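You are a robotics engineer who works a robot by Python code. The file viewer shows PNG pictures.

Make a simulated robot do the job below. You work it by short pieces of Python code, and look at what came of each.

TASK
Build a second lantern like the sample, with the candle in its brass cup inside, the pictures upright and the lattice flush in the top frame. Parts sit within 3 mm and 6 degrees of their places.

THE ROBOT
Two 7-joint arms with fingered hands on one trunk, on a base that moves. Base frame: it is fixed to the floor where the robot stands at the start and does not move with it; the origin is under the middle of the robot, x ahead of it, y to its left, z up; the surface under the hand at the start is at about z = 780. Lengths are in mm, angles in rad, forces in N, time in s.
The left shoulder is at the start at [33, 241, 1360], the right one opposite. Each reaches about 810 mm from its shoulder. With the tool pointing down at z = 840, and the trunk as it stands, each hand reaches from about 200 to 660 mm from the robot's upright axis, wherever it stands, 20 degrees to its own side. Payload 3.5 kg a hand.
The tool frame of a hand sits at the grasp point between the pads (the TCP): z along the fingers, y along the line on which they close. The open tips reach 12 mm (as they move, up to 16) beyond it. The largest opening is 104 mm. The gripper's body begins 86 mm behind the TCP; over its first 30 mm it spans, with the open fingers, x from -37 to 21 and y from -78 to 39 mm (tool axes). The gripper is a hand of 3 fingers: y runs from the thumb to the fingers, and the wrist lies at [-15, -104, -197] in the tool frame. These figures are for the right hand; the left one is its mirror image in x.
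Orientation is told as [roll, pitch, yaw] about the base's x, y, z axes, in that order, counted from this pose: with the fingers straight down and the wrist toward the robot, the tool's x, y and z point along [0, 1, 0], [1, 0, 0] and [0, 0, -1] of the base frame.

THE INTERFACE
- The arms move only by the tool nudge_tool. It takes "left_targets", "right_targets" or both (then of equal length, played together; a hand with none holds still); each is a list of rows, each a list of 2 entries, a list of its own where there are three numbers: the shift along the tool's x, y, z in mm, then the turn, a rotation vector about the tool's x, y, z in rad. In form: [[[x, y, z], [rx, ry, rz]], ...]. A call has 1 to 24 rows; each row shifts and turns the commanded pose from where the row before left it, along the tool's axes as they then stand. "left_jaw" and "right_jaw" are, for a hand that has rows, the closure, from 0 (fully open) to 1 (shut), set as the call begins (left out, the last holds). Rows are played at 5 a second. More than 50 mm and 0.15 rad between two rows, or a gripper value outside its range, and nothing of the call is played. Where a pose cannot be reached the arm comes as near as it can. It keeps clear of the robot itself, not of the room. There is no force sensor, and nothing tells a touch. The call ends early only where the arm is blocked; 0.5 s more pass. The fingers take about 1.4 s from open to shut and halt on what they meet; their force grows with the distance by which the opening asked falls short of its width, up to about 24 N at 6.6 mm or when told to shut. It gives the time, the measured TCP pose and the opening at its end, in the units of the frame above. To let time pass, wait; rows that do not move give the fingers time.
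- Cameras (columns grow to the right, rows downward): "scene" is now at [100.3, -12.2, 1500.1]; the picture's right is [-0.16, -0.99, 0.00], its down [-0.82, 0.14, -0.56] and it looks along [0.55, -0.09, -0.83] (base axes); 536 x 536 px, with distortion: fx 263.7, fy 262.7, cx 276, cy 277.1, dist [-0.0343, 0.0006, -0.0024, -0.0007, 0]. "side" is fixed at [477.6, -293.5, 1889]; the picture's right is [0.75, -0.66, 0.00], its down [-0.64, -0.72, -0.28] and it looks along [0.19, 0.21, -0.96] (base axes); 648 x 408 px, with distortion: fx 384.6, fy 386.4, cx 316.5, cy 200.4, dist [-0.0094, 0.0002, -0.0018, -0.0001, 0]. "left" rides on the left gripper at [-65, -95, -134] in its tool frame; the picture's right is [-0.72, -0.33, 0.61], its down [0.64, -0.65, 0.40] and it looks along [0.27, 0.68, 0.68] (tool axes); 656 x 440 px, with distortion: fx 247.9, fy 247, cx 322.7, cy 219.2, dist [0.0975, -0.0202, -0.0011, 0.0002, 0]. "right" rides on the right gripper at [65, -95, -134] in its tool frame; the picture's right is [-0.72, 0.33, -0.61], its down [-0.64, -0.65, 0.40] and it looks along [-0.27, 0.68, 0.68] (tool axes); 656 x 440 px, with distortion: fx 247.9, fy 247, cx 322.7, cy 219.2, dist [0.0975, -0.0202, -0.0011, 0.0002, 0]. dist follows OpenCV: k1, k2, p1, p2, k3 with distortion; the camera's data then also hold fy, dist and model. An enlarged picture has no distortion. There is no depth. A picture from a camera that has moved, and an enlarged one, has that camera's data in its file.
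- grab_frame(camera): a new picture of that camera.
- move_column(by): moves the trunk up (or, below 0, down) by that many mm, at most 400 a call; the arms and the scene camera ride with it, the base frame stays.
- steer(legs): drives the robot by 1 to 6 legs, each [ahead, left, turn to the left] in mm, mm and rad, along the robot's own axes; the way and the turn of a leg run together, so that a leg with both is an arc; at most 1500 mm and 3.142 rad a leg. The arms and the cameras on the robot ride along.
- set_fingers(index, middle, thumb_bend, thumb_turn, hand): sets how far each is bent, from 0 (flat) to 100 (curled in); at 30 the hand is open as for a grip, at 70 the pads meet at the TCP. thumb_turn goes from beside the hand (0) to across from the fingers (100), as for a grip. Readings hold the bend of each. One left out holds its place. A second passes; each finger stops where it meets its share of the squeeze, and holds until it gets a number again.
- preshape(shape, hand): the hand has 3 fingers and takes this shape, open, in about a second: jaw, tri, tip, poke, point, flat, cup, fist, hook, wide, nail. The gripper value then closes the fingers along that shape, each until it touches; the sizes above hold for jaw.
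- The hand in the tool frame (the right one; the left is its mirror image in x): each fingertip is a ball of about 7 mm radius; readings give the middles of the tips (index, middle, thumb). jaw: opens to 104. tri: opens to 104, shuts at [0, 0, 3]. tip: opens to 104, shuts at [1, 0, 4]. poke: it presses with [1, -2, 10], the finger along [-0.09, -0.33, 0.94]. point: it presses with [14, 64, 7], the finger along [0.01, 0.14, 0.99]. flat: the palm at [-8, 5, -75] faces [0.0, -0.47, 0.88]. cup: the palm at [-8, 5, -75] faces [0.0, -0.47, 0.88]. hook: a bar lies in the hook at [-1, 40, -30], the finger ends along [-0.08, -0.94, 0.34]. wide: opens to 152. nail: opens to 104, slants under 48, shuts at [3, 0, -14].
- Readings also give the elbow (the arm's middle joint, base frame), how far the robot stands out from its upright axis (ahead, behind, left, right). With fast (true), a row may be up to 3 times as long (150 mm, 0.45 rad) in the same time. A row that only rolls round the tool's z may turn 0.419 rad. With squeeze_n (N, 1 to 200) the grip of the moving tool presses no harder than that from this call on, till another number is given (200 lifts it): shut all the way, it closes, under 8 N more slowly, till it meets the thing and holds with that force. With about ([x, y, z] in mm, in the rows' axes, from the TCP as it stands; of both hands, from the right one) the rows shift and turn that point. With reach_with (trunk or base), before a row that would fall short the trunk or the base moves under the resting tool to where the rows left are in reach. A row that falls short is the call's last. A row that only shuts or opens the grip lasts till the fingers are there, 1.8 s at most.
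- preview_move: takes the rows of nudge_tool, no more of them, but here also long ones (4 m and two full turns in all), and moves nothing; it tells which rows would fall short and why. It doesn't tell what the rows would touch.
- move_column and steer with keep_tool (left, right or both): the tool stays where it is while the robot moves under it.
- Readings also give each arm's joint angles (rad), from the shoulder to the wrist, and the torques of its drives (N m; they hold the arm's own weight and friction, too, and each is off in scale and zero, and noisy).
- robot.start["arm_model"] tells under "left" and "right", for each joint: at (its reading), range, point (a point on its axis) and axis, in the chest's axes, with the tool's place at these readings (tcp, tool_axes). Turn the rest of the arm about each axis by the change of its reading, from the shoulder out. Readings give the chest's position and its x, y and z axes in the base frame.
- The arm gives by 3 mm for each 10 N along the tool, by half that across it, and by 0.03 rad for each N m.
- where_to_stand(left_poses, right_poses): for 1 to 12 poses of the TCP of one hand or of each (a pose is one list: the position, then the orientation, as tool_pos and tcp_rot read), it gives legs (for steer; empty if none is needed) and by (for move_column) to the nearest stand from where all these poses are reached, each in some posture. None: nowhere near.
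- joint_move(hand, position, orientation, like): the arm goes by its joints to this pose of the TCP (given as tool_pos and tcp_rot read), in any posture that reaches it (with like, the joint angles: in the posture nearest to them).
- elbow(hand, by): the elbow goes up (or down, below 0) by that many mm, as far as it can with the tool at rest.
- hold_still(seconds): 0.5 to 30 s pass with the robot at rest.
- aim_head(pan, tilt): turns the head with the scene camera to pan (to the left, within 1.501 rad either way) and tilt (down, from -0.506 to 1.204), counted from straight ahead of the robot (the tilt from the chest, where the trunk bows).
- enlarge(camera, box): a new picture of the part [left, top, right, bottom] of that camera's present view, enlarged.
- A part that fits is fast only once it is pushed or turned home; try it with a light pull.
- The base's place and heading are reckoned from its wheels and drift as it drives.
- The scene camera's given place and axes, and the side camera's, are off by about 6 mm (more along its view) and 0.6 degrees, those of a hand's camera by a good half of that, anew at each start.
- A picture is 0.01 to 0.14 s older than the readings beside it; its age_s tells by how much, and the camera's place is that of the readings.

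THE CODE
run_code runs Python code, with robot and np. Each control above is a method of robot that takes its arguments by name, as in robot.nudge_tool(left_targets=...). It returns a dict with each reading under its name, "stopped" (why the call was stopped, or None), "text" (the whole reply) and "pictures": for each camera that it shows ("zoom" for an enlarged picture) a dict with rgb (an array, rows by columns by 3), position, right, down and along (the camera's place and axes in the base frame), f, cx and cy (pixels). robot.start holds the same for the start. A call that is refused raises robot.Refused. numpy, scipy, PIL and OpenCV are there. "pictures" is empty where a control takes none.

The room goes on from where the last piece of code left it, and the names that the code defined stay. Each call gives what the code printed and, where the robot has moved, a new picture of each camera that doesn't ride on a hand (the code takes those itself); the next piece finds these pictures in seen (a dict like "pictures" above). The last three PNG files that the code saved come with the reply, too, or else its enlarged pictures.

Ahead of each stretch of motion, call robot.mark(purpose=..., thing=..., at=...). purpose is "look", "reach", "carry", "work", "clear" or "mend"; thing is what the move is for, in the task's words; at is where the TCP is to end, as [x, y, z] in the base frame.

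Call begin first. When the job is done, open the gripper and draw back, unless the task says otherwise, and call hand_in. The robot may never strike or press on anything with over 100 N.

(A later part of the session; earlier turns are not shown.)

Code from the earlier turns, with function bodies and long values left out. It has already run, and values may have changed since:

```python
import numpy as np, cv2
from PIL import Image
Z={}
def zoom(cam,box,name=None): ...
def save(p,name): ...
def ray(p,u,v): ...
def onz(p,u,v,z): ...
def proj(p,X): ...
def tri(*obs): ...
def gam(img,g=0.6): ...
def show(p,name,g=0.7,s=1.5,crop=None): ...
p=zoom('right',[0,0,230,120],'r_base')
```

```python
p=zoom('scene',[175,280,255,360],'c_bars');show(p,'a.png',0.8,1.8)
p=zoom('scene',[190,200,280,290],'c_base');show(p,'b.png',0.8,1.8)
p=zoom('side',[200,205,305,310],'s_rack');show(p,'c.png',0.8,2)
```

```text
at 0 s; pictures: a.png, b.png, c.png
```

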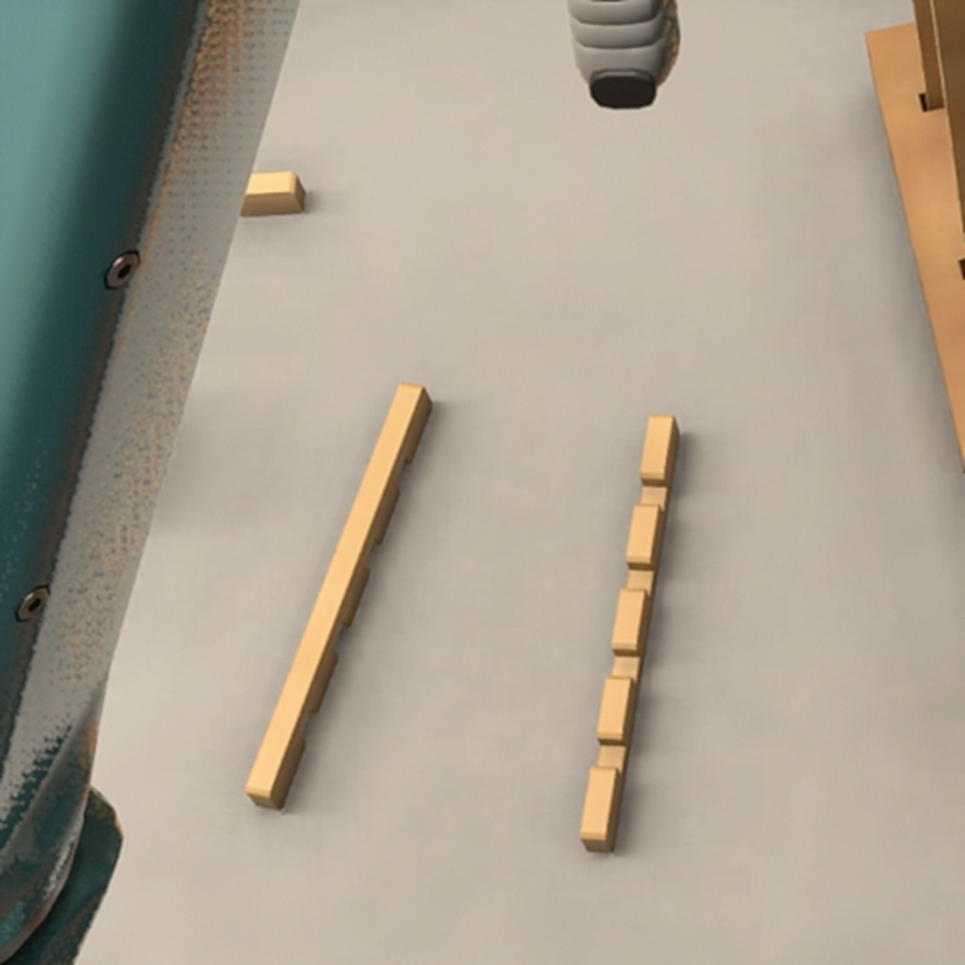

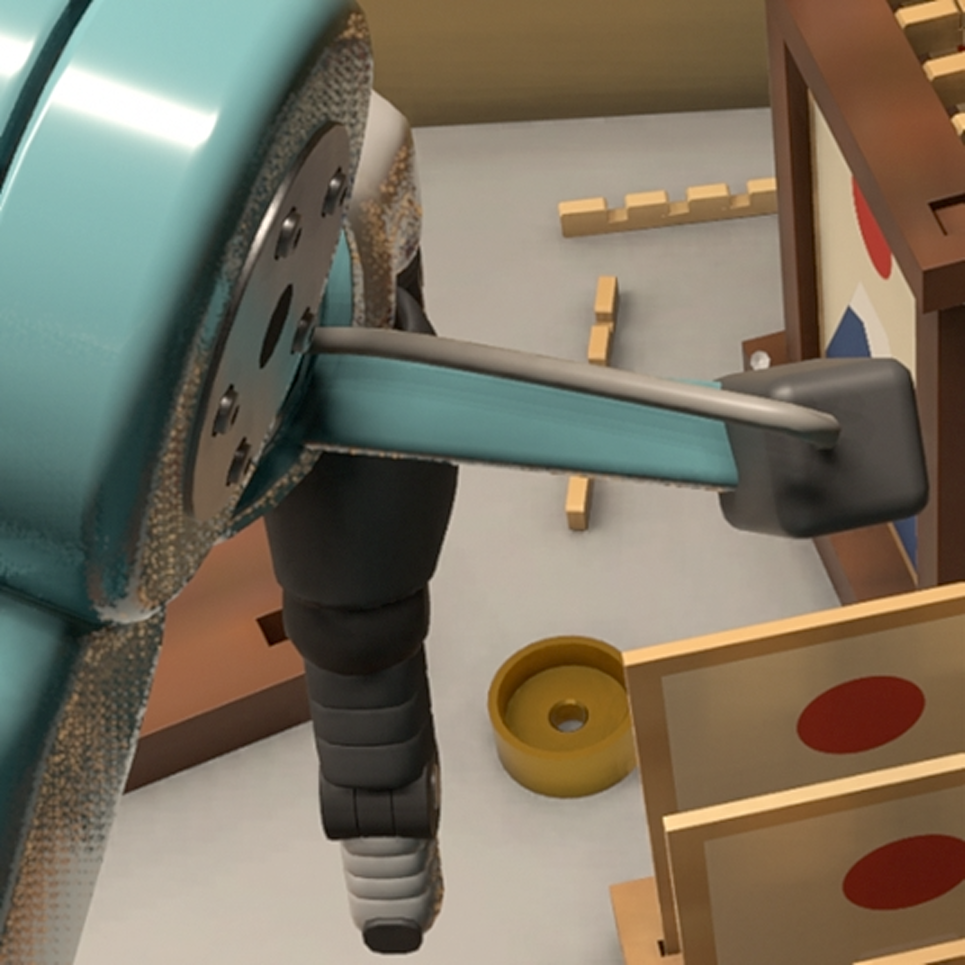

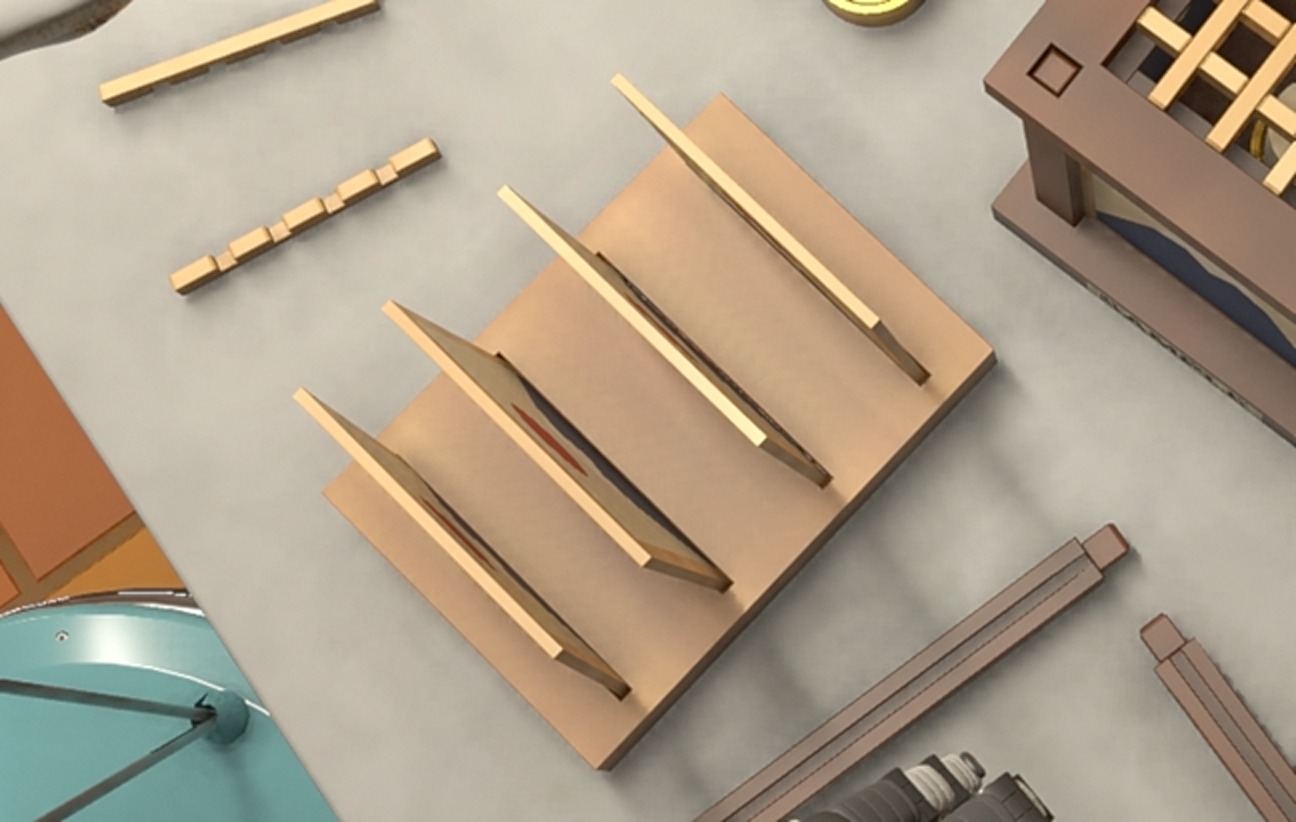

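```python
zoom('scene',[240,165,350,275],'c_sample'); zoom('scene',[230,240,340,350],'c_rack')
S={'l_sample':2,'r_sample':2,'s_sample':2,'c_sample':1,'s_base':1,'l_base':2,'r_base':2,'c_top':1.7,'s_top':1,'r_posts1':1.7,'r_posts2':1.7,'l_posts':1.7,'c_posts1':1.7,'c_posts2':1.7,
 's_posts1':1,'s_posts2':1,'s_bars':1,'s_left':1,'l_bars':2,'c_bars':1.8,'c_base':1.8,'s_rack':2,'c_rack':1}
def ob(n,U,V):
    s=S[n]; return (Z[n],(U+.5)/s-.5,(V+.5)/s-.5)
PTS={
'sFL':[('l_sample',236,436),('r_sample',662,17),('s_sample',568,22),('c_sample',88,121)],
'sFR':[('l_sample',530,70),('r_sample',1004,334),('s_sample',972,308),('c_sample',324,66)],
'sNR':[('l_sample',948,67),('r_sample',934,590),('s_sample',677,710),('c_sample',434,226)],
'sNL':[('l_sample',531,556),('r_sample',478,226),('s_sample',265,403),('c_sample',175,294)],
'sNLb':[('l_sample',552,587),('r_sample',455,268),('c_sample',177,313)],
'sbNRt':[('l_sample',1061,523),('r_sample',657,850),('c_sample',399,432)],
'sbNRb':[('l_sample',1069,562),('r_sample',632,872),('s_sample',639,806),('c_sample',397,451)],
'bB':[('s_base',501,154),('l_base',475,260),('r_base',935,252)],
'bC':[('s_base',370,360),('l_base',741,447),('r_base',682,514)],
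'bCb':[('s_base',373,371),('l_base',775,473)],
'bDb':[('s_base',159,252),('l_base',491,861)],
'peg':[('s_base',326,190),('l_base',450,518),('r_base',491,127)],
'tFL':[('c_top',134,195),('s_top',350,37),('r_posts1',654,448)],
'tFR':[('c_top',635,156),('s_top',494,236)],
'tNR':[('c_top',824,645),('s_top',302,397)],
'p4L':[('s_rack',611,81),('l_base',956,391),('r_base',541,447),('c_rack',90,106)],
'p4R':[('s_rack',873,328),('r_sample',350,518),('l_sample',839,685),('c_rack',299,65)],
'p3L':[('s_rack',498,193),('l_base',1115,555),('r_base',267,562),('c_rack',108,182)],
'rackNR':[('s_rack',599,768),('c_rack',389,440)],
'rackFL':[('s_rack',722,93),('l_base',1070,551),('c_rack',83,208)],
'bar1n':[('s_rack',174,282),('l_bars',1032,757),('c_bars',595,840)],
'bar1f':[('s_rack',432,143),('l_bars',812,195),('c_bars',662,417)],
'bar2n':[('s_rack',102,93),('l_bars',647,803),('c_bars',259,793)],
'tabFR':[('s_posts2',600,303),('c_posts2',659,104)],
}
for k,v in PTS.items():
    X,e=tri(*[ob(*o) for o in v]); print(k,X,np.array(e))
```

```text
sFL [745.   -63.82 995.51] [2.72 2.99 2.21 6.24]
sFR [ 775.17 -218.55  994.91] [2.   3.47 1.93 6.11]
sNR [ 620.18 -247.99  994.93] [1.72 3.87 1.37 6.2 ]
sNL [589.73 -93.51 996.12] [3.24 3.11 1.72 6.45]
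sNLb [595.41 -94.25 976.56] [2.93 3.14 6.06]
sbNRt [ 616.32 -253.55  812.42] [3.51 2.76 6.22]
sbNRb [ 616.09 -254.08  790.96] [4.05 3.01 0.61 6.85]
bB [799.74 126.66 808.31] [1.2  0.19 1.06]
bC [639.68  72.99 809.62] [0.69 0.67 1.1 ]
bCb [638.97  73.69 787.42] [0.04 0.04]
bDb [585.52 232.06 790.5 ] [1.06 1.06]
peg [692.93 179.61 818.79] [1.45 0.64 0.96]
tFL [ 455.04 -276.99  814.13] [3.11 1.25 3.77]
tFR [ 444.38 -433.19  816.85] [1.14 1.14]
tNR [ 289.32 -421.64  814.88] [1.64 1.64]
p4L [505.22  -8.19 963.6 ] [1.83 3.29 4.21 6.61]
p4R [ 516.49 -122.16  961.84] [1.19 3.03 3.44 5.88]
p3L [456.34 -12.6  963.8 ] [1.74 3.14 4.36 6.11]
rackNR [ 355.05 -149.25  831.46] [1.43 1.43]
rackFL [534.43   5.59 828.29] [1.04 4.77 3.88]
bar1n [343.48  85.33 819.59] [1.37 2.1  0.83]
bar1f [443.51  64.57 816.66] [1.57 3.84 2.41]
bar2n [365.43 157.59 821.26] [1.26 2.27 1.08]
tabFR [ 845.33 -526.55  800.32] [0.32 0.32]
at 0 s; pictures: 028_zoom.png, 029_zoom.png
```

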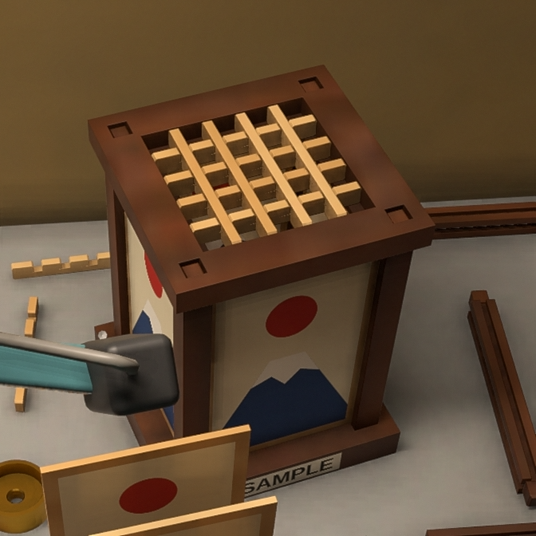

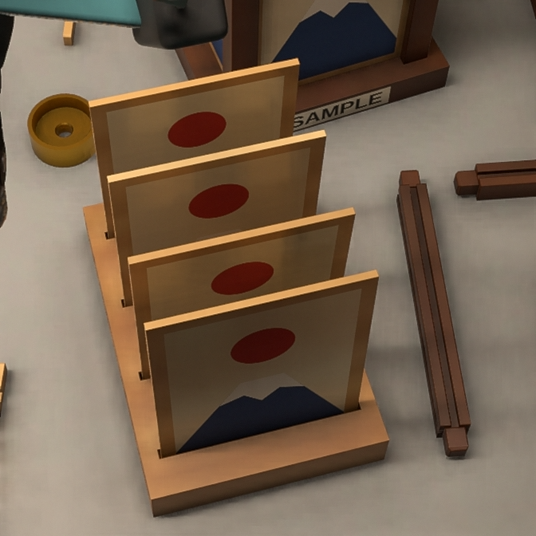

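```python
from scipy.optimize import least_squares
from scipy.spatial.transform import Rotation as Rot
CAMOF={'l':'left','r':'right','s':'side','c':'scene'}
for n,p in Z.items(): p['cam']=CAMOF[n[0]]
CAL={c:np.zeros(6) for c in ['left','right','side','scene']}
def cor(p,cal=None):
    cal=CAL if cal is None else cal
    c=cal[p['cam']]
    R=np.array([p['right'],p['down'],p['along']],float).T
    U_,_,Vt=np.linalg.svd(R); R=U_@Vt
    R2=R@Rot.from_rotvec(c[:3]).as_matrix()
    q=dict(p); q['position']=np.array(p['position'])+R@c[3:]
    q['right'],q['down'],q['along']=R2.T
    return q
names=list(PTS); cams=list(CAL)
SIG={'left':np.r_[[0.0035]*3,2,2,3],'right':np.r_[[0.0035]*3,2,2,3],'side':np.r_[[0.006]*3,4,4,7],'scene':np.r_[[0.006]*3,4,4,7]}
X0=np.array([tri(*[ob(*o) for o in PTS[k]])[0] for k in names])
def res(x,det=False):
    cal={c:x[6*i:6*i+6] for i,c in enumerate(cams)}
    X=dict(zip(names,x[24:].reshape(-1,3)))
    cz={n:cor(Z[n],cal) for n in Z}
    r=[]
    for k in names:
        for o in PTS[k]:
            _,u,v=ob(*o); e=proj(cz[o[0]],X[k])[0]-[u,v]; r+=list(e/0.8)
            if det and np.abs(e).max()>1: print(k,o,e)
    for c in cams: r+=list(cal[c]/SIG[c])
    for grp in [['sFL','sFR','sNR','sNL'],['sbNRb','bCb','bDb','tabFR'],['bB','bC','sbNRt'],['tFL','tFR','tNR'],['bar1n','bar1f','bar2n']]:
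        zs=np.array([X[k][2] for k in grp]); r+=list((zs-zs.mean())/0.5)
    return np.array(r)
sol=least_squares(res,np.r_[np.zeros(24),X0.ravel()],loss='soft_l1',x_scale=np.r_[np.tile([.001]*3+[1]*3,4),np.ones(X0.size)])
res(sol.x,True)
for i,c in enumerate(cams): CAL[c]=sol.x[6*i:6*i+6].copy(); print(c,np.degrees(CAL[c][:3]),CAL[c][3:])
XX=dict(zip(names,sol.x[24:].reshape(-1,3)))
for k in names: print(k,XX[k])
d=lambda a,b:np.linalg.norm(XX[a]-XX[b])
print(d('sFL','sFR'),d('sFR','sNR'),d('sNR','sNL'),d('sNL','sFL'),d('bB','bC'),d('bCb','bDb'),d('tFL','tFR'),d('tFR','tNR'),d('p4L','p4R'),d('bar1n','bar1f'))
```

```text
sFR ('l_sample', 530, 70) [1.2  0.29]
sNR ('l_sample', 948, 67) [1.1  1.13]
sNR ('r_sample', 934, 590) [ 1.13 -0.44]
sNL ('s_sample', 265, 403) [-0.07 -1.1 ]
sNL ('c_sample', 175, 294) [1.18 0.28]
sbNRb ('s_sample', 639, 806) [-0.21  1.05]
bC ('s_base', 370, 360) [-0.42 -1.19]
p4L ('c_rack', 90, 106) [0.25 1.21]
bar1n ('c_bars', 595, 840) [-0.79 -1.34]
left [ 0.02 -0.05 -0.07] [ 1.24 -0.58  0.26]
right [-0.25  0.23 -0.09] [-0.55 -1.99 -2.49]
side [-0.09 -0.02  0.17] [ 3.15 -1.4   1.73]
scene [-0.02 -0.29 -0.04] [ 1.98  8.77 -3.66]
sFL [747.02 -63.44 991.96]
sFR [ 776.52 -219.09  992.03]
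sNR [ 621.15 -248.78  991.81]
sNL [591.3  -93.18 991.96]
sNLb [590.75 -93.43 977.66]
sbNRt [ 617.24 -254.46  806.96]
sbNRb [ 618.22 -255.56  783.75]
bB [801.83 125.6  806.79]
bC [642.08  72.83 807.02]
bCb [641.79  73.   783.77]
bDb [589.16 233.62 783.88]
peg [695.21 179.35 816.8 ]
tFL [ 456.74 -279.22  798.77]
tFR [ 444.38 -437.57  798.9 ]
tNR [ 286.25 -425.21  798.58]
p4L [506.83  -6.59 957.05]
p4R [ 517.95 -121.99  956.23]
p3L [457.62 -10.87 956.65]
rackNR [ 353.94 -148.67  810.99]
rackFL [538.5    7.93 812.09]
bar1n [343.87  91.9  794.03]
bar1f [446.85  69.53 794.25]
bar2n [366.75 167.53 794.29]
tabFR [ 851.36 -531.52  783.73]
158.41717042288627 158.17145306885274 158.43840575926887 158.5308872965311 168.23533888634503 169.01839155556993 158.83394506693045 158.61863129799372 115.93789666752151 105.37669032125639
at 0 s; pictures: none, as the robot has not moved
```

```python
from scipy.ndimage import map_coordinates, gaussian_filter
def Rz(a): return Rot.from_rotvec([0,0,a]).as_matrix()
def T_(R=None,t=None):
    T=np.eye(4)
    if R is not None: T[:3,:3]=R
    if t is not None: T[:3,3]=t
    return T
def ap(T,X): return np.asarray(X,float)@T[:3,:3].T+T[:3,3]
def rect(x0,x1,y0,y1,z):
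    P=[(x0,y0,z),(x1,y0,z),(x1,y1,z),(x0,y1,z)]
    return [(P[i],P[(i+1)%4]) for i in range(4)]
def verts(x0,x1,y0,y1,z0,z1): return [((x,y,z0),(x,y,z1)) for x in (x0,x1) for y in (y0,y1)]
def boxe(x0,x1,y0,y1,z0,z1): return rect(x0,x1,y0,y1,z0)+rect(x0,x1,y0,y1,z1)+verts(x0,x1,y0,y1,z0,z1)
def circ(r,z,n=24,c=(0,0)):
    a=np.linspace(0,2*np.pi,n+1);P=np.c_[c[0]+r*np.cos(a),c[1]+r*np.sin(a),np.full(n+1,z)]
    return [(P[i],P[i+1]) for i in range(n)]
def visible(o,X,solids,eps=0.35):
    vis=np.ones(len(X),bool)
    for T,b in solids:
        Ti=np.linalg.inv(T);oo=ap(Ti,o);D=ap(Ti,X)-oo
        lo=np.array(b[0::2])+eps;hi=np.array(b[1::2])-eps
        with np.errstate(divide='ignore',invalid='ignore'):
            t0=(lo-oo)/D;t1=(hi-oo)/D
        tn=np.minimum(t0,t1).max(1);tf=np.maximum(t0,t1).min(1)
        vis&=~((tn<tf)&(tn<1)&(tf>0))
    return vis
def prep(p):
    if '_g' not in p:
        im=np.log(np.asarray(p['rgb'],float)+12)
        p['_g']=[gaussian_filter(im[...,c],0.7) for c in range(3)]
    return p['_g']
def sample_edges(q,E,solids,step=4,trim=2.5):
    idx=[];ts=[]
    A=proj(q,E[:,0]);B=proj(q,E[:,1]);Ln=np.linalg.norm(B-A,axis=1)
    front=((E-q['position'])@q['along']).min(1)>20
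    for i,l in enumerate(Ln):
        if l<2 or not front[i] or l>5000: continue
        n=int(max(1,(l-2*trim)//step+1))
        t=np.array([.5]) if n==1 else np.linspace(trim/l,1-trim/l,n)
        idx+=[i]*n;ts+=list(t)
    idx=np.array(idx,int);ts=np.array(ts)
    if len(idx)==0: return idx,ts,np.zeros((0,2)),np.zeros((0,2))
    X=E[idx,0]*(1-ts[:,None])+E[idx,1]*ts[:,None]
    uv=proj(q,X);h,w=q['rgb'].shape[:2]
    ok=visible(q['position'],X,solids)&(uv[:,0]>4)&(uv[:,0]<w-5)&(uv[:,1]>4)&(uv[:,1]<h-5)
    if q.get('mask') is not None:
        ui=np.clip(uv.round().astype(int),0,[w-1,h-1]); ok&=~q['mask'][ui[:,1],ui[:,0]]
    dd=(B-A)[idx]/Ln[idx,None];nn=np.c_[-dd[:,1],dd[:,0]]
    return idx[ok],ts[ok],uv[ok],nn[ok]
def search(p,uv,nn,w,thr=0.03):
    g=prep(p);s=np.arange(-w-1,w+1.01,0.25);tt=np.c_[nn[:,1],-nn[:,0]]
    prof=0
    for k in (-1.2,0,1.2):
        P=uv[:,None,:]+s[None,:,None]*nn[:,None,:]+k*tt[:,None,:]
        prof=prof+np.stack([map_coordinates(c,[P[...,1],P[...,0]],order=1,mode='nearest') for c in g],-1)/3
    G=np.linalg.norm(prof[:,4:]-prof[:,:-4],axis=-1)/np.sqrt(3);s2=s[2:-2]
    pk=np.zeros_like(G,bool);pk[:,1:-1]=(G[:,1:-1]>=G[:,:-2])&(G[:,1:-1]>G[:,2:])
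    sc=np.where(pk&(G>thr),np.sqrt(G)*np.exp(-0.5*(s2/(0.8*w))**2),0)
    j=np.clip(sc.argmax(1),2,len(s2)-3);i=np.arange(len(uv));ok=sc[i,j]>0
    a,b,c=G[i,j-2],G[i,j],G[i,j+2];den=a-2*b+c
    off=np.where(den<-1e-9,0.5*(a-c)/np.minimum(den,-1e-9),0)*0.5
    return s2[j]+np.clip(off,-.5,.5),ok
def fit(model,x0,free,pics,ws=(6,4,2.5,1.5),calfree=None,extra=None,verbose=True,thr=0.03,step=4):
    # model(x)->(edges Nx2x3, solids); calfree: dict cam->(mean,sigma)
    x=dict(x0);calfree=calfree or {};cal={c:v.copy() for c,v in CAL.items()}
    def unpack(v):
        y=dict(x);y.update(zip(free,v[:len(free)]));cc=dict(cal)
        for i,c in enumerate(calfree): cc[c]=v[len(free)+6*i:len(free)+6*i+6]*np.r_[[1e-3]*3,1,1,1]
        return y,cc
    for w in ws:
        E,sol_=model(x);M=[]
        for p in pics:
            q=cor(p,cal);idx,ts,uv,nn=sample_edges(q,E,sol_,step)
            if len(idx)==0: continue
            d,ok=search(p,uv,nn,w,thr)
            if ok.sum(): M.append((p,idx[ok],ts[ok],uv[ok]+d[ok,None]*nn[ok],nn[ok]))
        def rs(v,parts=False):
            y,cc=unpack(v);E,_=model(y);r=[]
            for p,idx,ts,tg,nn in M:
                X=E[idx,0]*(1-ts[:,None])+E[idx,1]*ts[:,None]
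                r.append(((proj(cor(p,cc),X)-tg)*nn).sum(1))
            if parts: return r
            for c,(m,sg) in calfree.items(): r.append((cc[c]-m)/sg*0.3)
            if extra: r.append(np.atleast_1d(extra(y,cc)))
            return np.concatenate(r)
        v0=np.r_[[x[k] for k in free],np.concatenate([cal[c]*np.r_[[1e3]*3,1,1,1] for c in calfree]) if calfree else []]
        s=least_squares(rs,v0,loss='cauchy',f_scale=max(0.4,w/4),x_scale='jac',max_nfev=15)
        x,cal=unpack(s.x)
    if verbose:
        print('n',[len(r) for r in rs(s.x,True)],'med',np.array([np.median(np.abs(r)) for r in rs(s.x,True)]))
        try: sd=np.sqrt(np.diag(np.linalg.pinv(s.jac.T@s.jac)))*0.8
        except Exception: sd=np.zeros(len(s.x))
        print('  '.join(f"{k}={x[k]:.2f}({sd[i]:.2f})" for i,k in enumerate(free)))
    return (x,cal) if calfree else x
def overlay(p,E,solids,name=None,s=2,g=0.7,crop=None,col=(0,255,255)):
    q=cor(p);im=cv2.resize(gam(p['rgb'],g),None,fx=s,fy=s,interpolation=cv2.INTER_CUBIC)
    idx,ts,uv,nn=sample_edges(q,E,solids,step=2.5,trim=0.1)
    for u,v in (uv+.5)*s-.5: cv2.circle(im,(int(round(u*8)),int(round(v*8))),5,col,-1,cv2.LINE_AA,3)
    if crop is not None: im=im[int(crop[1]*s):int(crop[3]*s),int(crop[0]*s):int(crop[2]*s)]
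    if name: Image.fromarray(im).save(name)
    return im
def mk(parts):
    E=[];So=[]
    for T,e,b in parts:
        if len(e): E.append(ap(T,np.array(e,float)))
        So+=[(T,bb) for bb in b]
    return np.concatenate(E),So
CORN=[(1,1),(1,-1),(-1,-1),(-1,1)]
def base_geo(d):
    h=d['bw']/2;s=d['sp']/2;m=d['hole']/2
    e=boxe(-h,h,-h,h,0,d['bt'])
    for a,b in CORN: e+=rect(a*s-m,a*s+m,b*s-m,b*s+m,d['bt'])
    return e,[(-h,h,-h,h,0,d['bt'])]
def top_geo(d,ledge=True):
    h=d['tw']/2;s=d['sp']/2;m=d['thole']/2;i=d['rw']/2;o=d['ow']/2;t=d['tt'];l=d['lt']
    e=boxe(-h,h,-h,h,0,t)+rect(-i,i,-i,i,t)
    if ledge: e+=rect(-i,i,-i,i,l)+rect(-o,o,-o,o,l)
    for a,b in CORN: e+=rect(a*s-m,a*s+m,b*s-m,b*s+m,t)
    return e,[(-h,h,i,h,0,t),(-h,h,-h,-i,0,t),(i,h,-h,h,0,t),(-h,-i,-h,h,0,t)]
for n,pts in [('s_base',[(299,78),(459,163),(359,318),(196,228)])]:
    H=np.array([onz(cor(Z[n]),u,v,807) for u,v in pts]);print(H,H.mean(0),np.linalg.norm(H-np.roll(H,1,0),axis=1))
q=cor(Z['c_top'])
f=lambda U,V,z:onz(q,(U+.5)/1.7-.5,(V+.5)/1.7-.5,z)
for a,b in [((171,218),(211,216)),((236,262),(580,234)),((236,262),(330,595))]: print(np.linalg.norm(f(*a,798.7)-f(*b,798.7)))
print(f(236,262,798.7),f(580,234,798.7),f(260,303,788),f(548,280,788))
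```

```text
[[736.77 259.94 807.  ]
 [776.46 139.28 807.  ]
 [655.13  99.07 807.  ]
 [615.46 220.09 807.  ]] [695.95 179.59 807.  ] [127.68 127.02 127.82 127.35]
12.43980716539714
107.39143781799866
106.85937306226508
[ 428.96 -302.79  798.7 ] [ 421.07 -409.89  798.7 ] [ 419.25 -309.86  788.  ] [ 412.4  -399.86  788.  ]
at 0 s; pictures: none, as the robot has not moved
```

```python
D=dict(bw=168.5,bt=23,sp=127.5,hole=12.5,thole=12.4,tw=158.5,tt=14.5,rw=107.2,ow=90.3,lt=4.3,zt=784,pl=171,pw=18,bl=105.4,bwid=6,bh=10,pitch=20.5)
def pose2(x,y,z,a): return T_(Rz(np.radians(a)),[x,y,z])
x0=dict(D,bx=696,by=179.5,ba=18.2,tx=371.5,ty=-352.3,ta=-4.4,sx=684,sy=-156.1,sa=10.8)
def sample_parts(d,T):
    e,b=base_geo(d);parts=[(T,e[:12],b)]
    s=d['sp']/2;w=d['pw']/2;z0=d['bt'];z1=z0+d['pl']
    for a,c in CORN:
        bb=(a*s-w,a*s+w,c*s-w,c*s+w,z0,z1);parts.append((T,verts(*bb)+rect(*bb[:5]),[bb]))
    parts.append((T,[],[(-s-2,s+2,-s-2,s+2,z0,z1)]))
    e,b=top_geo(d,False);parts.append((T@T_(t=[0,0,z1]),e,b))
    return parts
def m_all(d):
    parts=[(pose2(d['bx'],d['by'],d['zt'],d['ba']),*base_geo(d)),(pose2(d['tx'],d['ty'],d['zt'],d['ta']),*top_geo(d))]
    parts+=sample_parts(d,pose2(d['sx'],d['sy'],d['zt'],d['sa']))
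    return mk(parts)
pics=[Z[n] for n in ['s_base','s_top','s_sample','l_sample','r_sample','c_sample','l_base','r_base','c_top','r_posts1']]
free=['bw','bt','sp','hole','thole','tw','tt','rw','ow','lt','zt','pl','pw','bx','by','ba','tx','ty','ta','sx','sy','sa']
x1,cal=fit(m_all,x0,free,pics,ws=(4,3,2,1.5),calfree={c:(np.zeros(6),SIG[c]) for c in cams})
for c in cams: print(c,np.degrees(cal[c][:3]),cal[c][3:])
CAL.update(cal)
E,So=m_all(x1)
overlay(Z['s_base'],E,So,'a.png');overlay(Z['c_top'],E,So,'b.png');overlay(Z['l_sample'],E,So,'c.png');
```

```text
n [482, 801, 951, 1001, 834, 960, 462, 434, 1034, 398] med [0.08 0.31 0.15 0.14 0.19 0.16 0.13 0.18 0.13 0.1 ]
bw=169.18(3.97)  bt=23.16(0.55)  sp=127.65(3.00)  hole=12.31(0.31)  thole=12.53(0.30)  tw=159.34(3.74)  tt=15.29(0.36)  rw=107.74(2.53)  ow=91.63(2.15)  lt=3.49(0.12)  zt=783.02(14.32)  pl=170.35(4.00)  pw=17.59(0.42)  bx=696.42(10.64)  by=179.55(8.03)  ba=18.00(0.41)  tx=371.41(6.02)  ty=-352.72(8.40)  ta=-4.42(0.41)  sx=684.38(10.17)  sy=-156.53(6.06)  sa=10.82(0.41)
left [ 0.05 -0.06 -0.12] [ 1.73 -0.3   0.66]
right [-0.34  0.24 -0.07] [-0.29 -2.15 -2.92]
side [-0.1   0.1   0.18] [ 1.93 -1.3   0.74]
scene [-0.1  -0.22 -0.06] [ 1.47  8.18 -3.49]
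at 0 s; pictures: a.png, b.png, c.png
```

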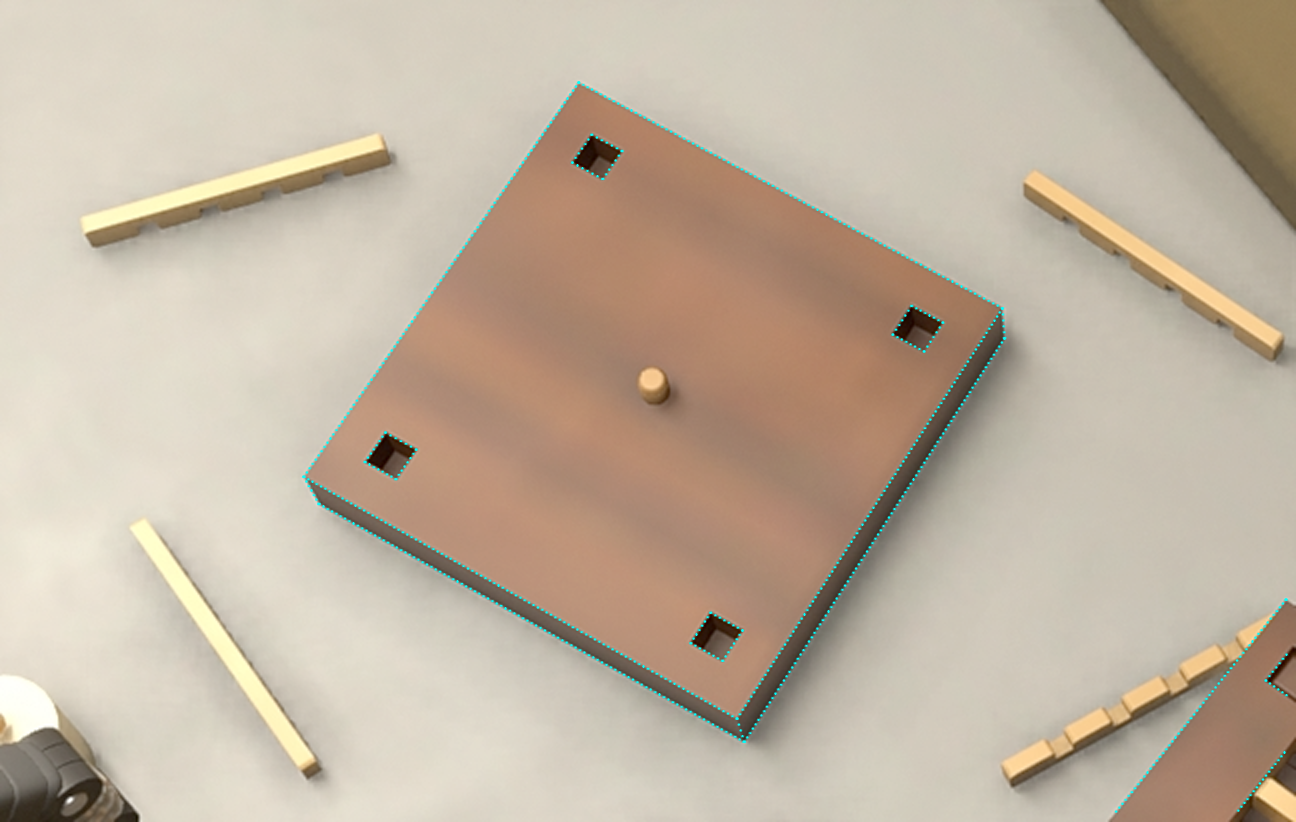

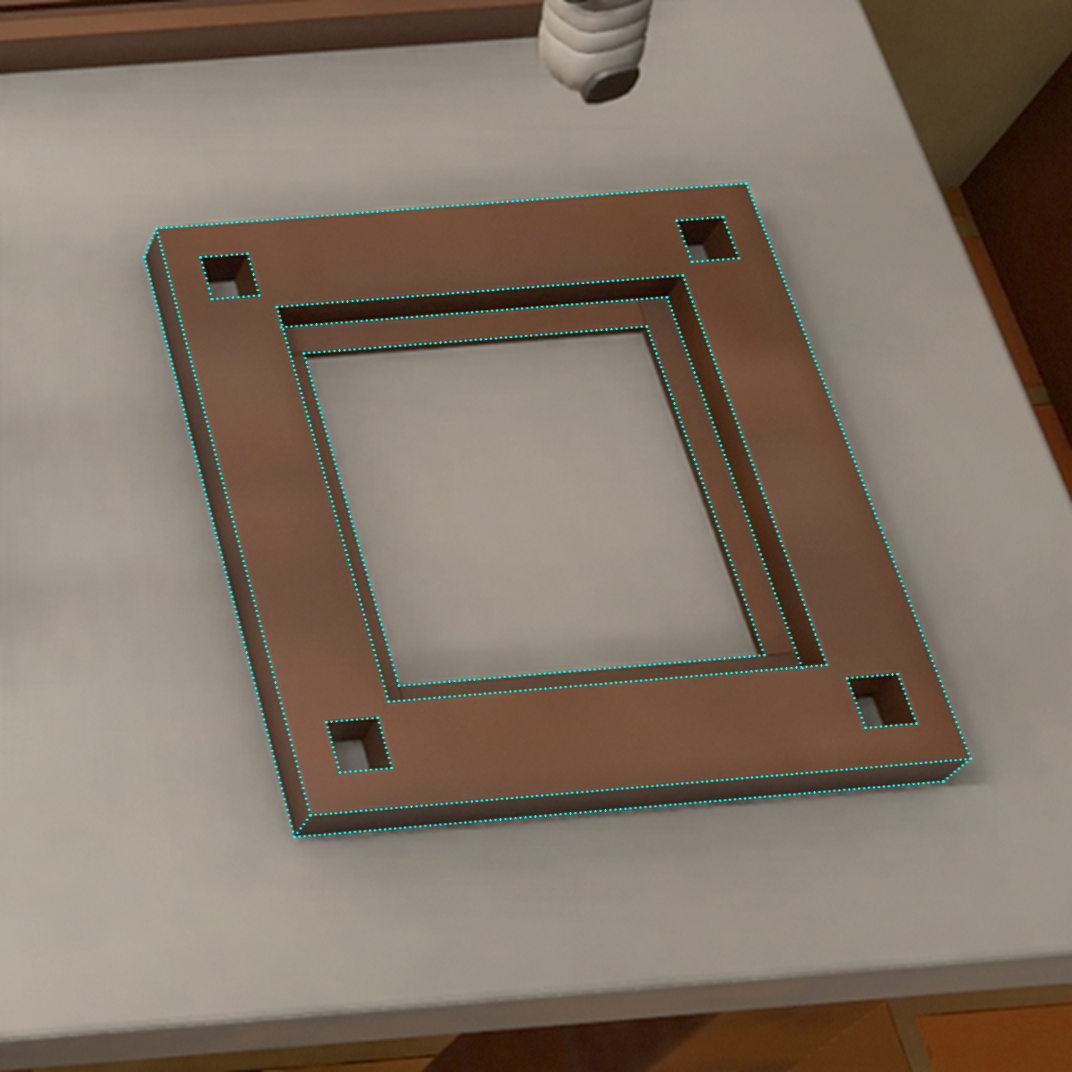

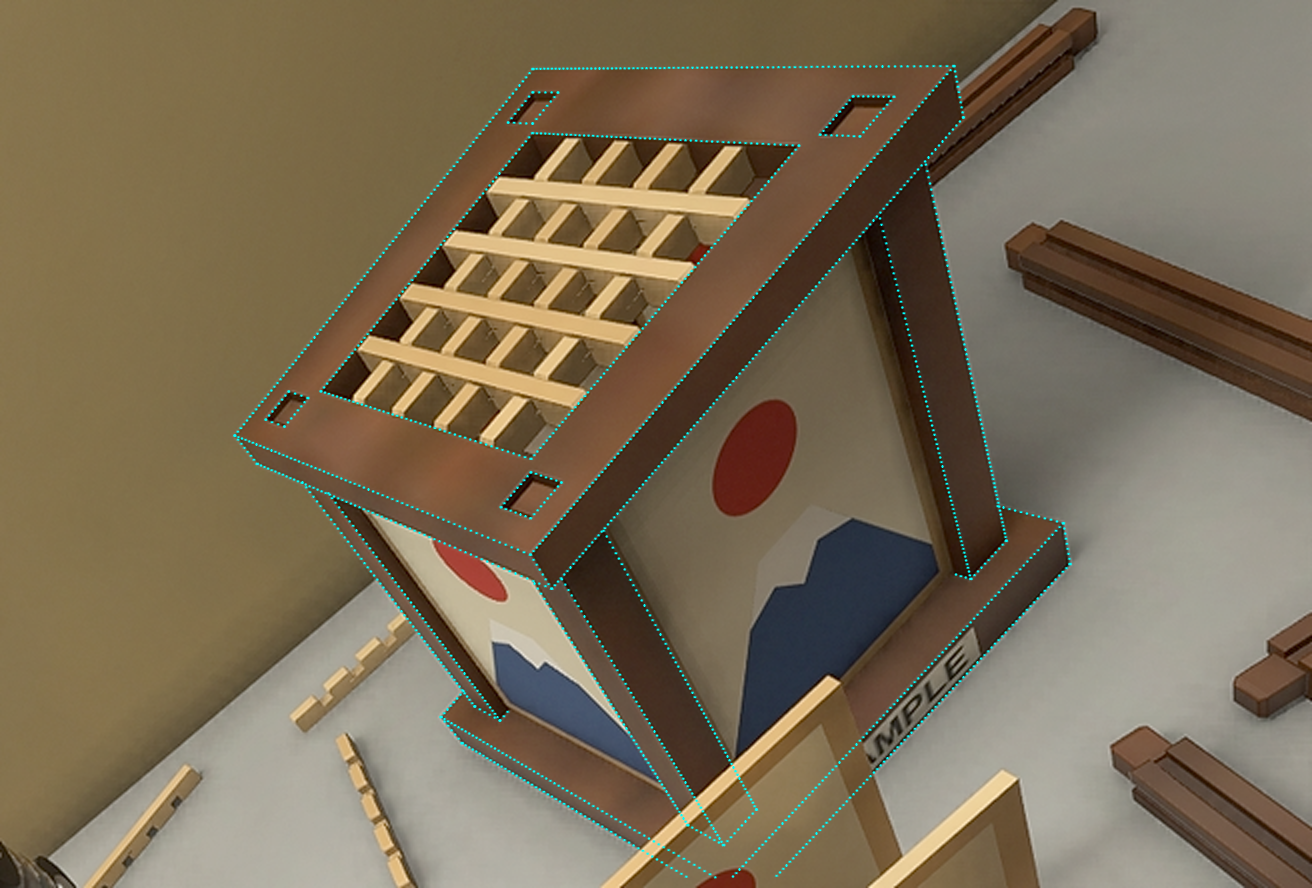

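```python
def prep(p):
    if '_g2' not in p:
        im=np.asarray(p['rgb'],float)
        p['_g2']=[gaussian_filter(im[...,c],0.6) for c in range(3)]
    return p['_g2']
def search(p,uv,nn,w,thr=0.03):
    g=prep(p);s=np.arange(-w-1,w+1.01,0.25);tt=np.c_[nn[:,1],-nn[:,0]]
    prof=0
    for k in (-1.2,0,1.2):
        P=uv[:,None,:]+s[None,:,None]*nn[:,None,:]+k*tt[:,None,:]
        prof=prof+np.stack([map_coordinates(c,[P[...,1],P[...,0]],order=1,mode='nearest') for c in g],-1)/3
    G=np.linalg.norm(prof[:,4:]-prof[:,:-4],axis=-1)/np.sqrt(3)/(prof.mean((1,2))[:,None]+12);s2=s[2:-2]
    pk=np.zeros_like(G,bool);pk[:,1:-1]=(G[:,1:-1]>=G[:,:-2])&(G[:,1:-1]>G[:,2:])
    sc=np.where(pk&(G>thr),np.sqrt(G)*np.exp(-0.5*(s2/(0.8*w))**2),0)
    j=np.clip(sc.argmax(1),2,len(s2)-3);i=np.arange(len(uv));ok=sc[i,j]>0
    a,b,c=G[i,j-2],G[i,j],G[i,j+2];den=a-2*b+c
    off=np.where(den<-1e-9,0.5*(a-c)/np.minimum(den,-1e-9),0)*0.5
    return s2[j]+np.clip(off,-.5,.5),ok
x1,cal=fit(m_all,x1,free,pics,ws=(2,1.5),calfree={c:(np.zeros(6),SIG[c]) for c in cams})
CAL.update(cal); D.update({k:x1[k] for k in D})
def oz(n,U,V,z):
    p,u,v=ob(n,U,V); return onz(cor(p),u,v,z)
zt=D['zt']
ends={'A':[('s_posts1',108,254),('s_posts1',346,76)],'B':[('s_posts1',361,122),('s_posts1',544,367)],'C':[('s_posts2',135,375),('s_posts2',338,213)],'D':[('s_posts2',330,46),('s_posts2',500,245)]}
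for k,(a,b) in ends.items():
    A=oz(*a,zt+14);B=oz(*b,zt+14);print(k,A,B,(A+B)/2,np.linalg.norm(A-B),np.degrees(np.arctan2(*(B-A)[[1,0]])))
```

```text
n [481, 796, 951, 1004, 837, 967, 462, 438, 1034, 395] med [0.09 0.29 0.15 0.11 0.14 0.13 0.1  0.13 0.13 0.08]
bw=169.20(4.02)  bt=23.31(0.56)  sp=127.64(3.04)  hole=12.52(0.32)  thole=12.65(0.31)  tw=159.30(3.79)  tt=15.42(0.37)  rw=107.73(2.56)  ow=91.58(2.18)  lt=3.56(0.13)  zt=783.14(14.43)  pl=170.11(4.05)  pw=17.65(0.42)  bx=696.41(10.73)  by=179.73(7.93)  ba=18.01(0.41)  tx=371.52(6.00)  ty=-352.48(8.44)  ta=-4.42(0.41)  sx=684.40(10.26)  sy=-156.34(5.97)  sa=10.82(0.41)
A [ 347.73 -191.29  797.14] [ 542.57 -209.62  797.14] [ 445.15 -200.45  797.14] 195.70238863529957 -5.373998670500565
B [ 529.67 -239.36  797.14] [ 514.21 -434.87  797.14] [ 521.94 -337.12  797.14] 196.11781555866492 -94.52248265689123
C [ 554.65 -337.01  797.14] [ 749.89 -353.19  797.14] [ 652.27 -345.1   797.14] 195.9101798108144 -4.739220771070713
D [ 837.89 -257.62  797.14] [ 823.54 -451.33  797.14] [ 830.72 -354.47  797.14] 194.23924967852773 -94.23768631421436
at 0 s; pictures: none, as the robot has not moved
```

```python
D.update(tn=11.6,tl=13,tl2=13,gw=5.6,gd=4,ch=1.2)
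def post_geo(d):
    w=d['pw']/2;L=d['pl']/2;t=d['tn']/2;g=d['gw']/2;gd=d['gd'];c=d['ch']
    prof=[(-w,-w),(w,-w),(w,-g),(w-gd,-g),(w-gd,g),(w,g),(w,w),(g,w),(g,w-gd),(-g,w-gd),(-g,w),(-w,w)]
    e=[((x,y,-L),(x,y,L)) for x,y in prof]
    for z in (-L,L):
        for i in range(12):
            if i in (2,3,4,7,8,9): continue
            a,b=prof[i],prof[(i+1)%12];e.append(((*a,z),(*b,z)))
    for sg,tl in ((1,d['tl']),(-1,d['tl2'])):
        e+=verts(-t,t,-t,t,sg*L,sg*(L+tl-c))+rect(-t+c,t-c,-t+c,t-c,sg*(L+tl))
    so=[(-w,w-gd,-w,w-gd,-L,L),(-w,w,-w,-g,-L,L),(-w,-g,-w,w,-L,L),(g,w,g,w,-L,L),(-t,t,-t,t,-L-d['tl2']+c,L+d['tl']-c)]
    return e,so
def lying(x,y,z,a):
    zz=np.array([np.cos(np.radians(a)),np.sin(np.radians(a)),0]);xx=np.array([0,0,1.]);return T_(np.c_[xx,np.cross(zz,xx),zz],[x,y,z])
x0=dict(x1);x0.update(D);x0.update(Ax=445.15,Ay=-200.45,Aa=174.63,Bx=521.94,By=-337.1,Ba=85.48,Cx=652.27,Cy=-345.1,Ca=175.26,Dx=830.7,Dy=-354.5,Da=-94.24)
def m_posts(d):
    parts=[(lying(d[k+'x'],d[k+'y'],d['zt']+d['pw']/2,d[k+'a']),*post_geo(d)) for k in 'ABCD']
    parts+=[(T,[],b) for T,e,b in sample_parts(d,pose2(d['sx'],d['sy'],d['zt'],d['sa']))]
    return mk(parts)
pics=[Z[n] for n in ['s_posts1','s_posts2','c_posts1','c_posts2','r_posts1','r_posts2','l_posts']]
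pf=[k+j for k in 'ABCD' for j in 'xya']
x2=fit(m_posts,x0,pf,pics,ws=(3,2))
x2=fit(m_posts,x2,pf+['pw','pl','tn','tl','tl2','gw','gd'],pics,ws=(2,1.5,1.2),step=3)
E,So=m_posts(x2)
overlay(Z['c_posts1'],E,So,'a.png',g=.55);overlay(Z['r_posts1'],E,So,'b.png',g=.55);overlay(Z['l_posts'],E,So,'c.png',g=.55);
```

```text
n [1145, 1057, 1226, 983, 1407, 977, 1063] med [0.42 0.27 0.48 0.47 0.43 0.42 0.31]
Ax=445.08(0.08)  Ay=-199.45(0.02)  Aa=174.70(0.02)  Bx=521.90(0.02)  By=-336.28(0.10)  Ba=85.24(0.02)  Cx=651.73(0.12)  Cy=-344.81(0.02)  Ca=175.19(0.02)  Dx=831.32(0.04)  Dy=-354.03(0.20)  Da=-94.77(0.04)
n [1479, 1409, 1487, 1268, 1847, 1224, 1389] med [0.28 0.24 0.32 0.43 0.27 0.35 0.27]
Ax=445.05(0.08)  Ay=-199.09(0.02)  Aa=174.45(0.01)  Bx=521.87(0.02)  By=-336.19(0.09)  Ba=85.22(0.02)  Cx=651.66(0.09)  Cy=-344.78(0.02)  Ca=175.18(0.02)  Dx=831.33(0.04)  Dy=-354.35(0.17)  Da=-94.76(0.04)  pw=17.67(0.02)  pl=169.17(0.14)  tn=11.69(0.06)  tl=13.76(0.09)  tl2=13.78(0.15)  gw=5.32(0.03)  gd=4.00(0.00)
at 0 s; pictures: a.png, b.png, c.png
```

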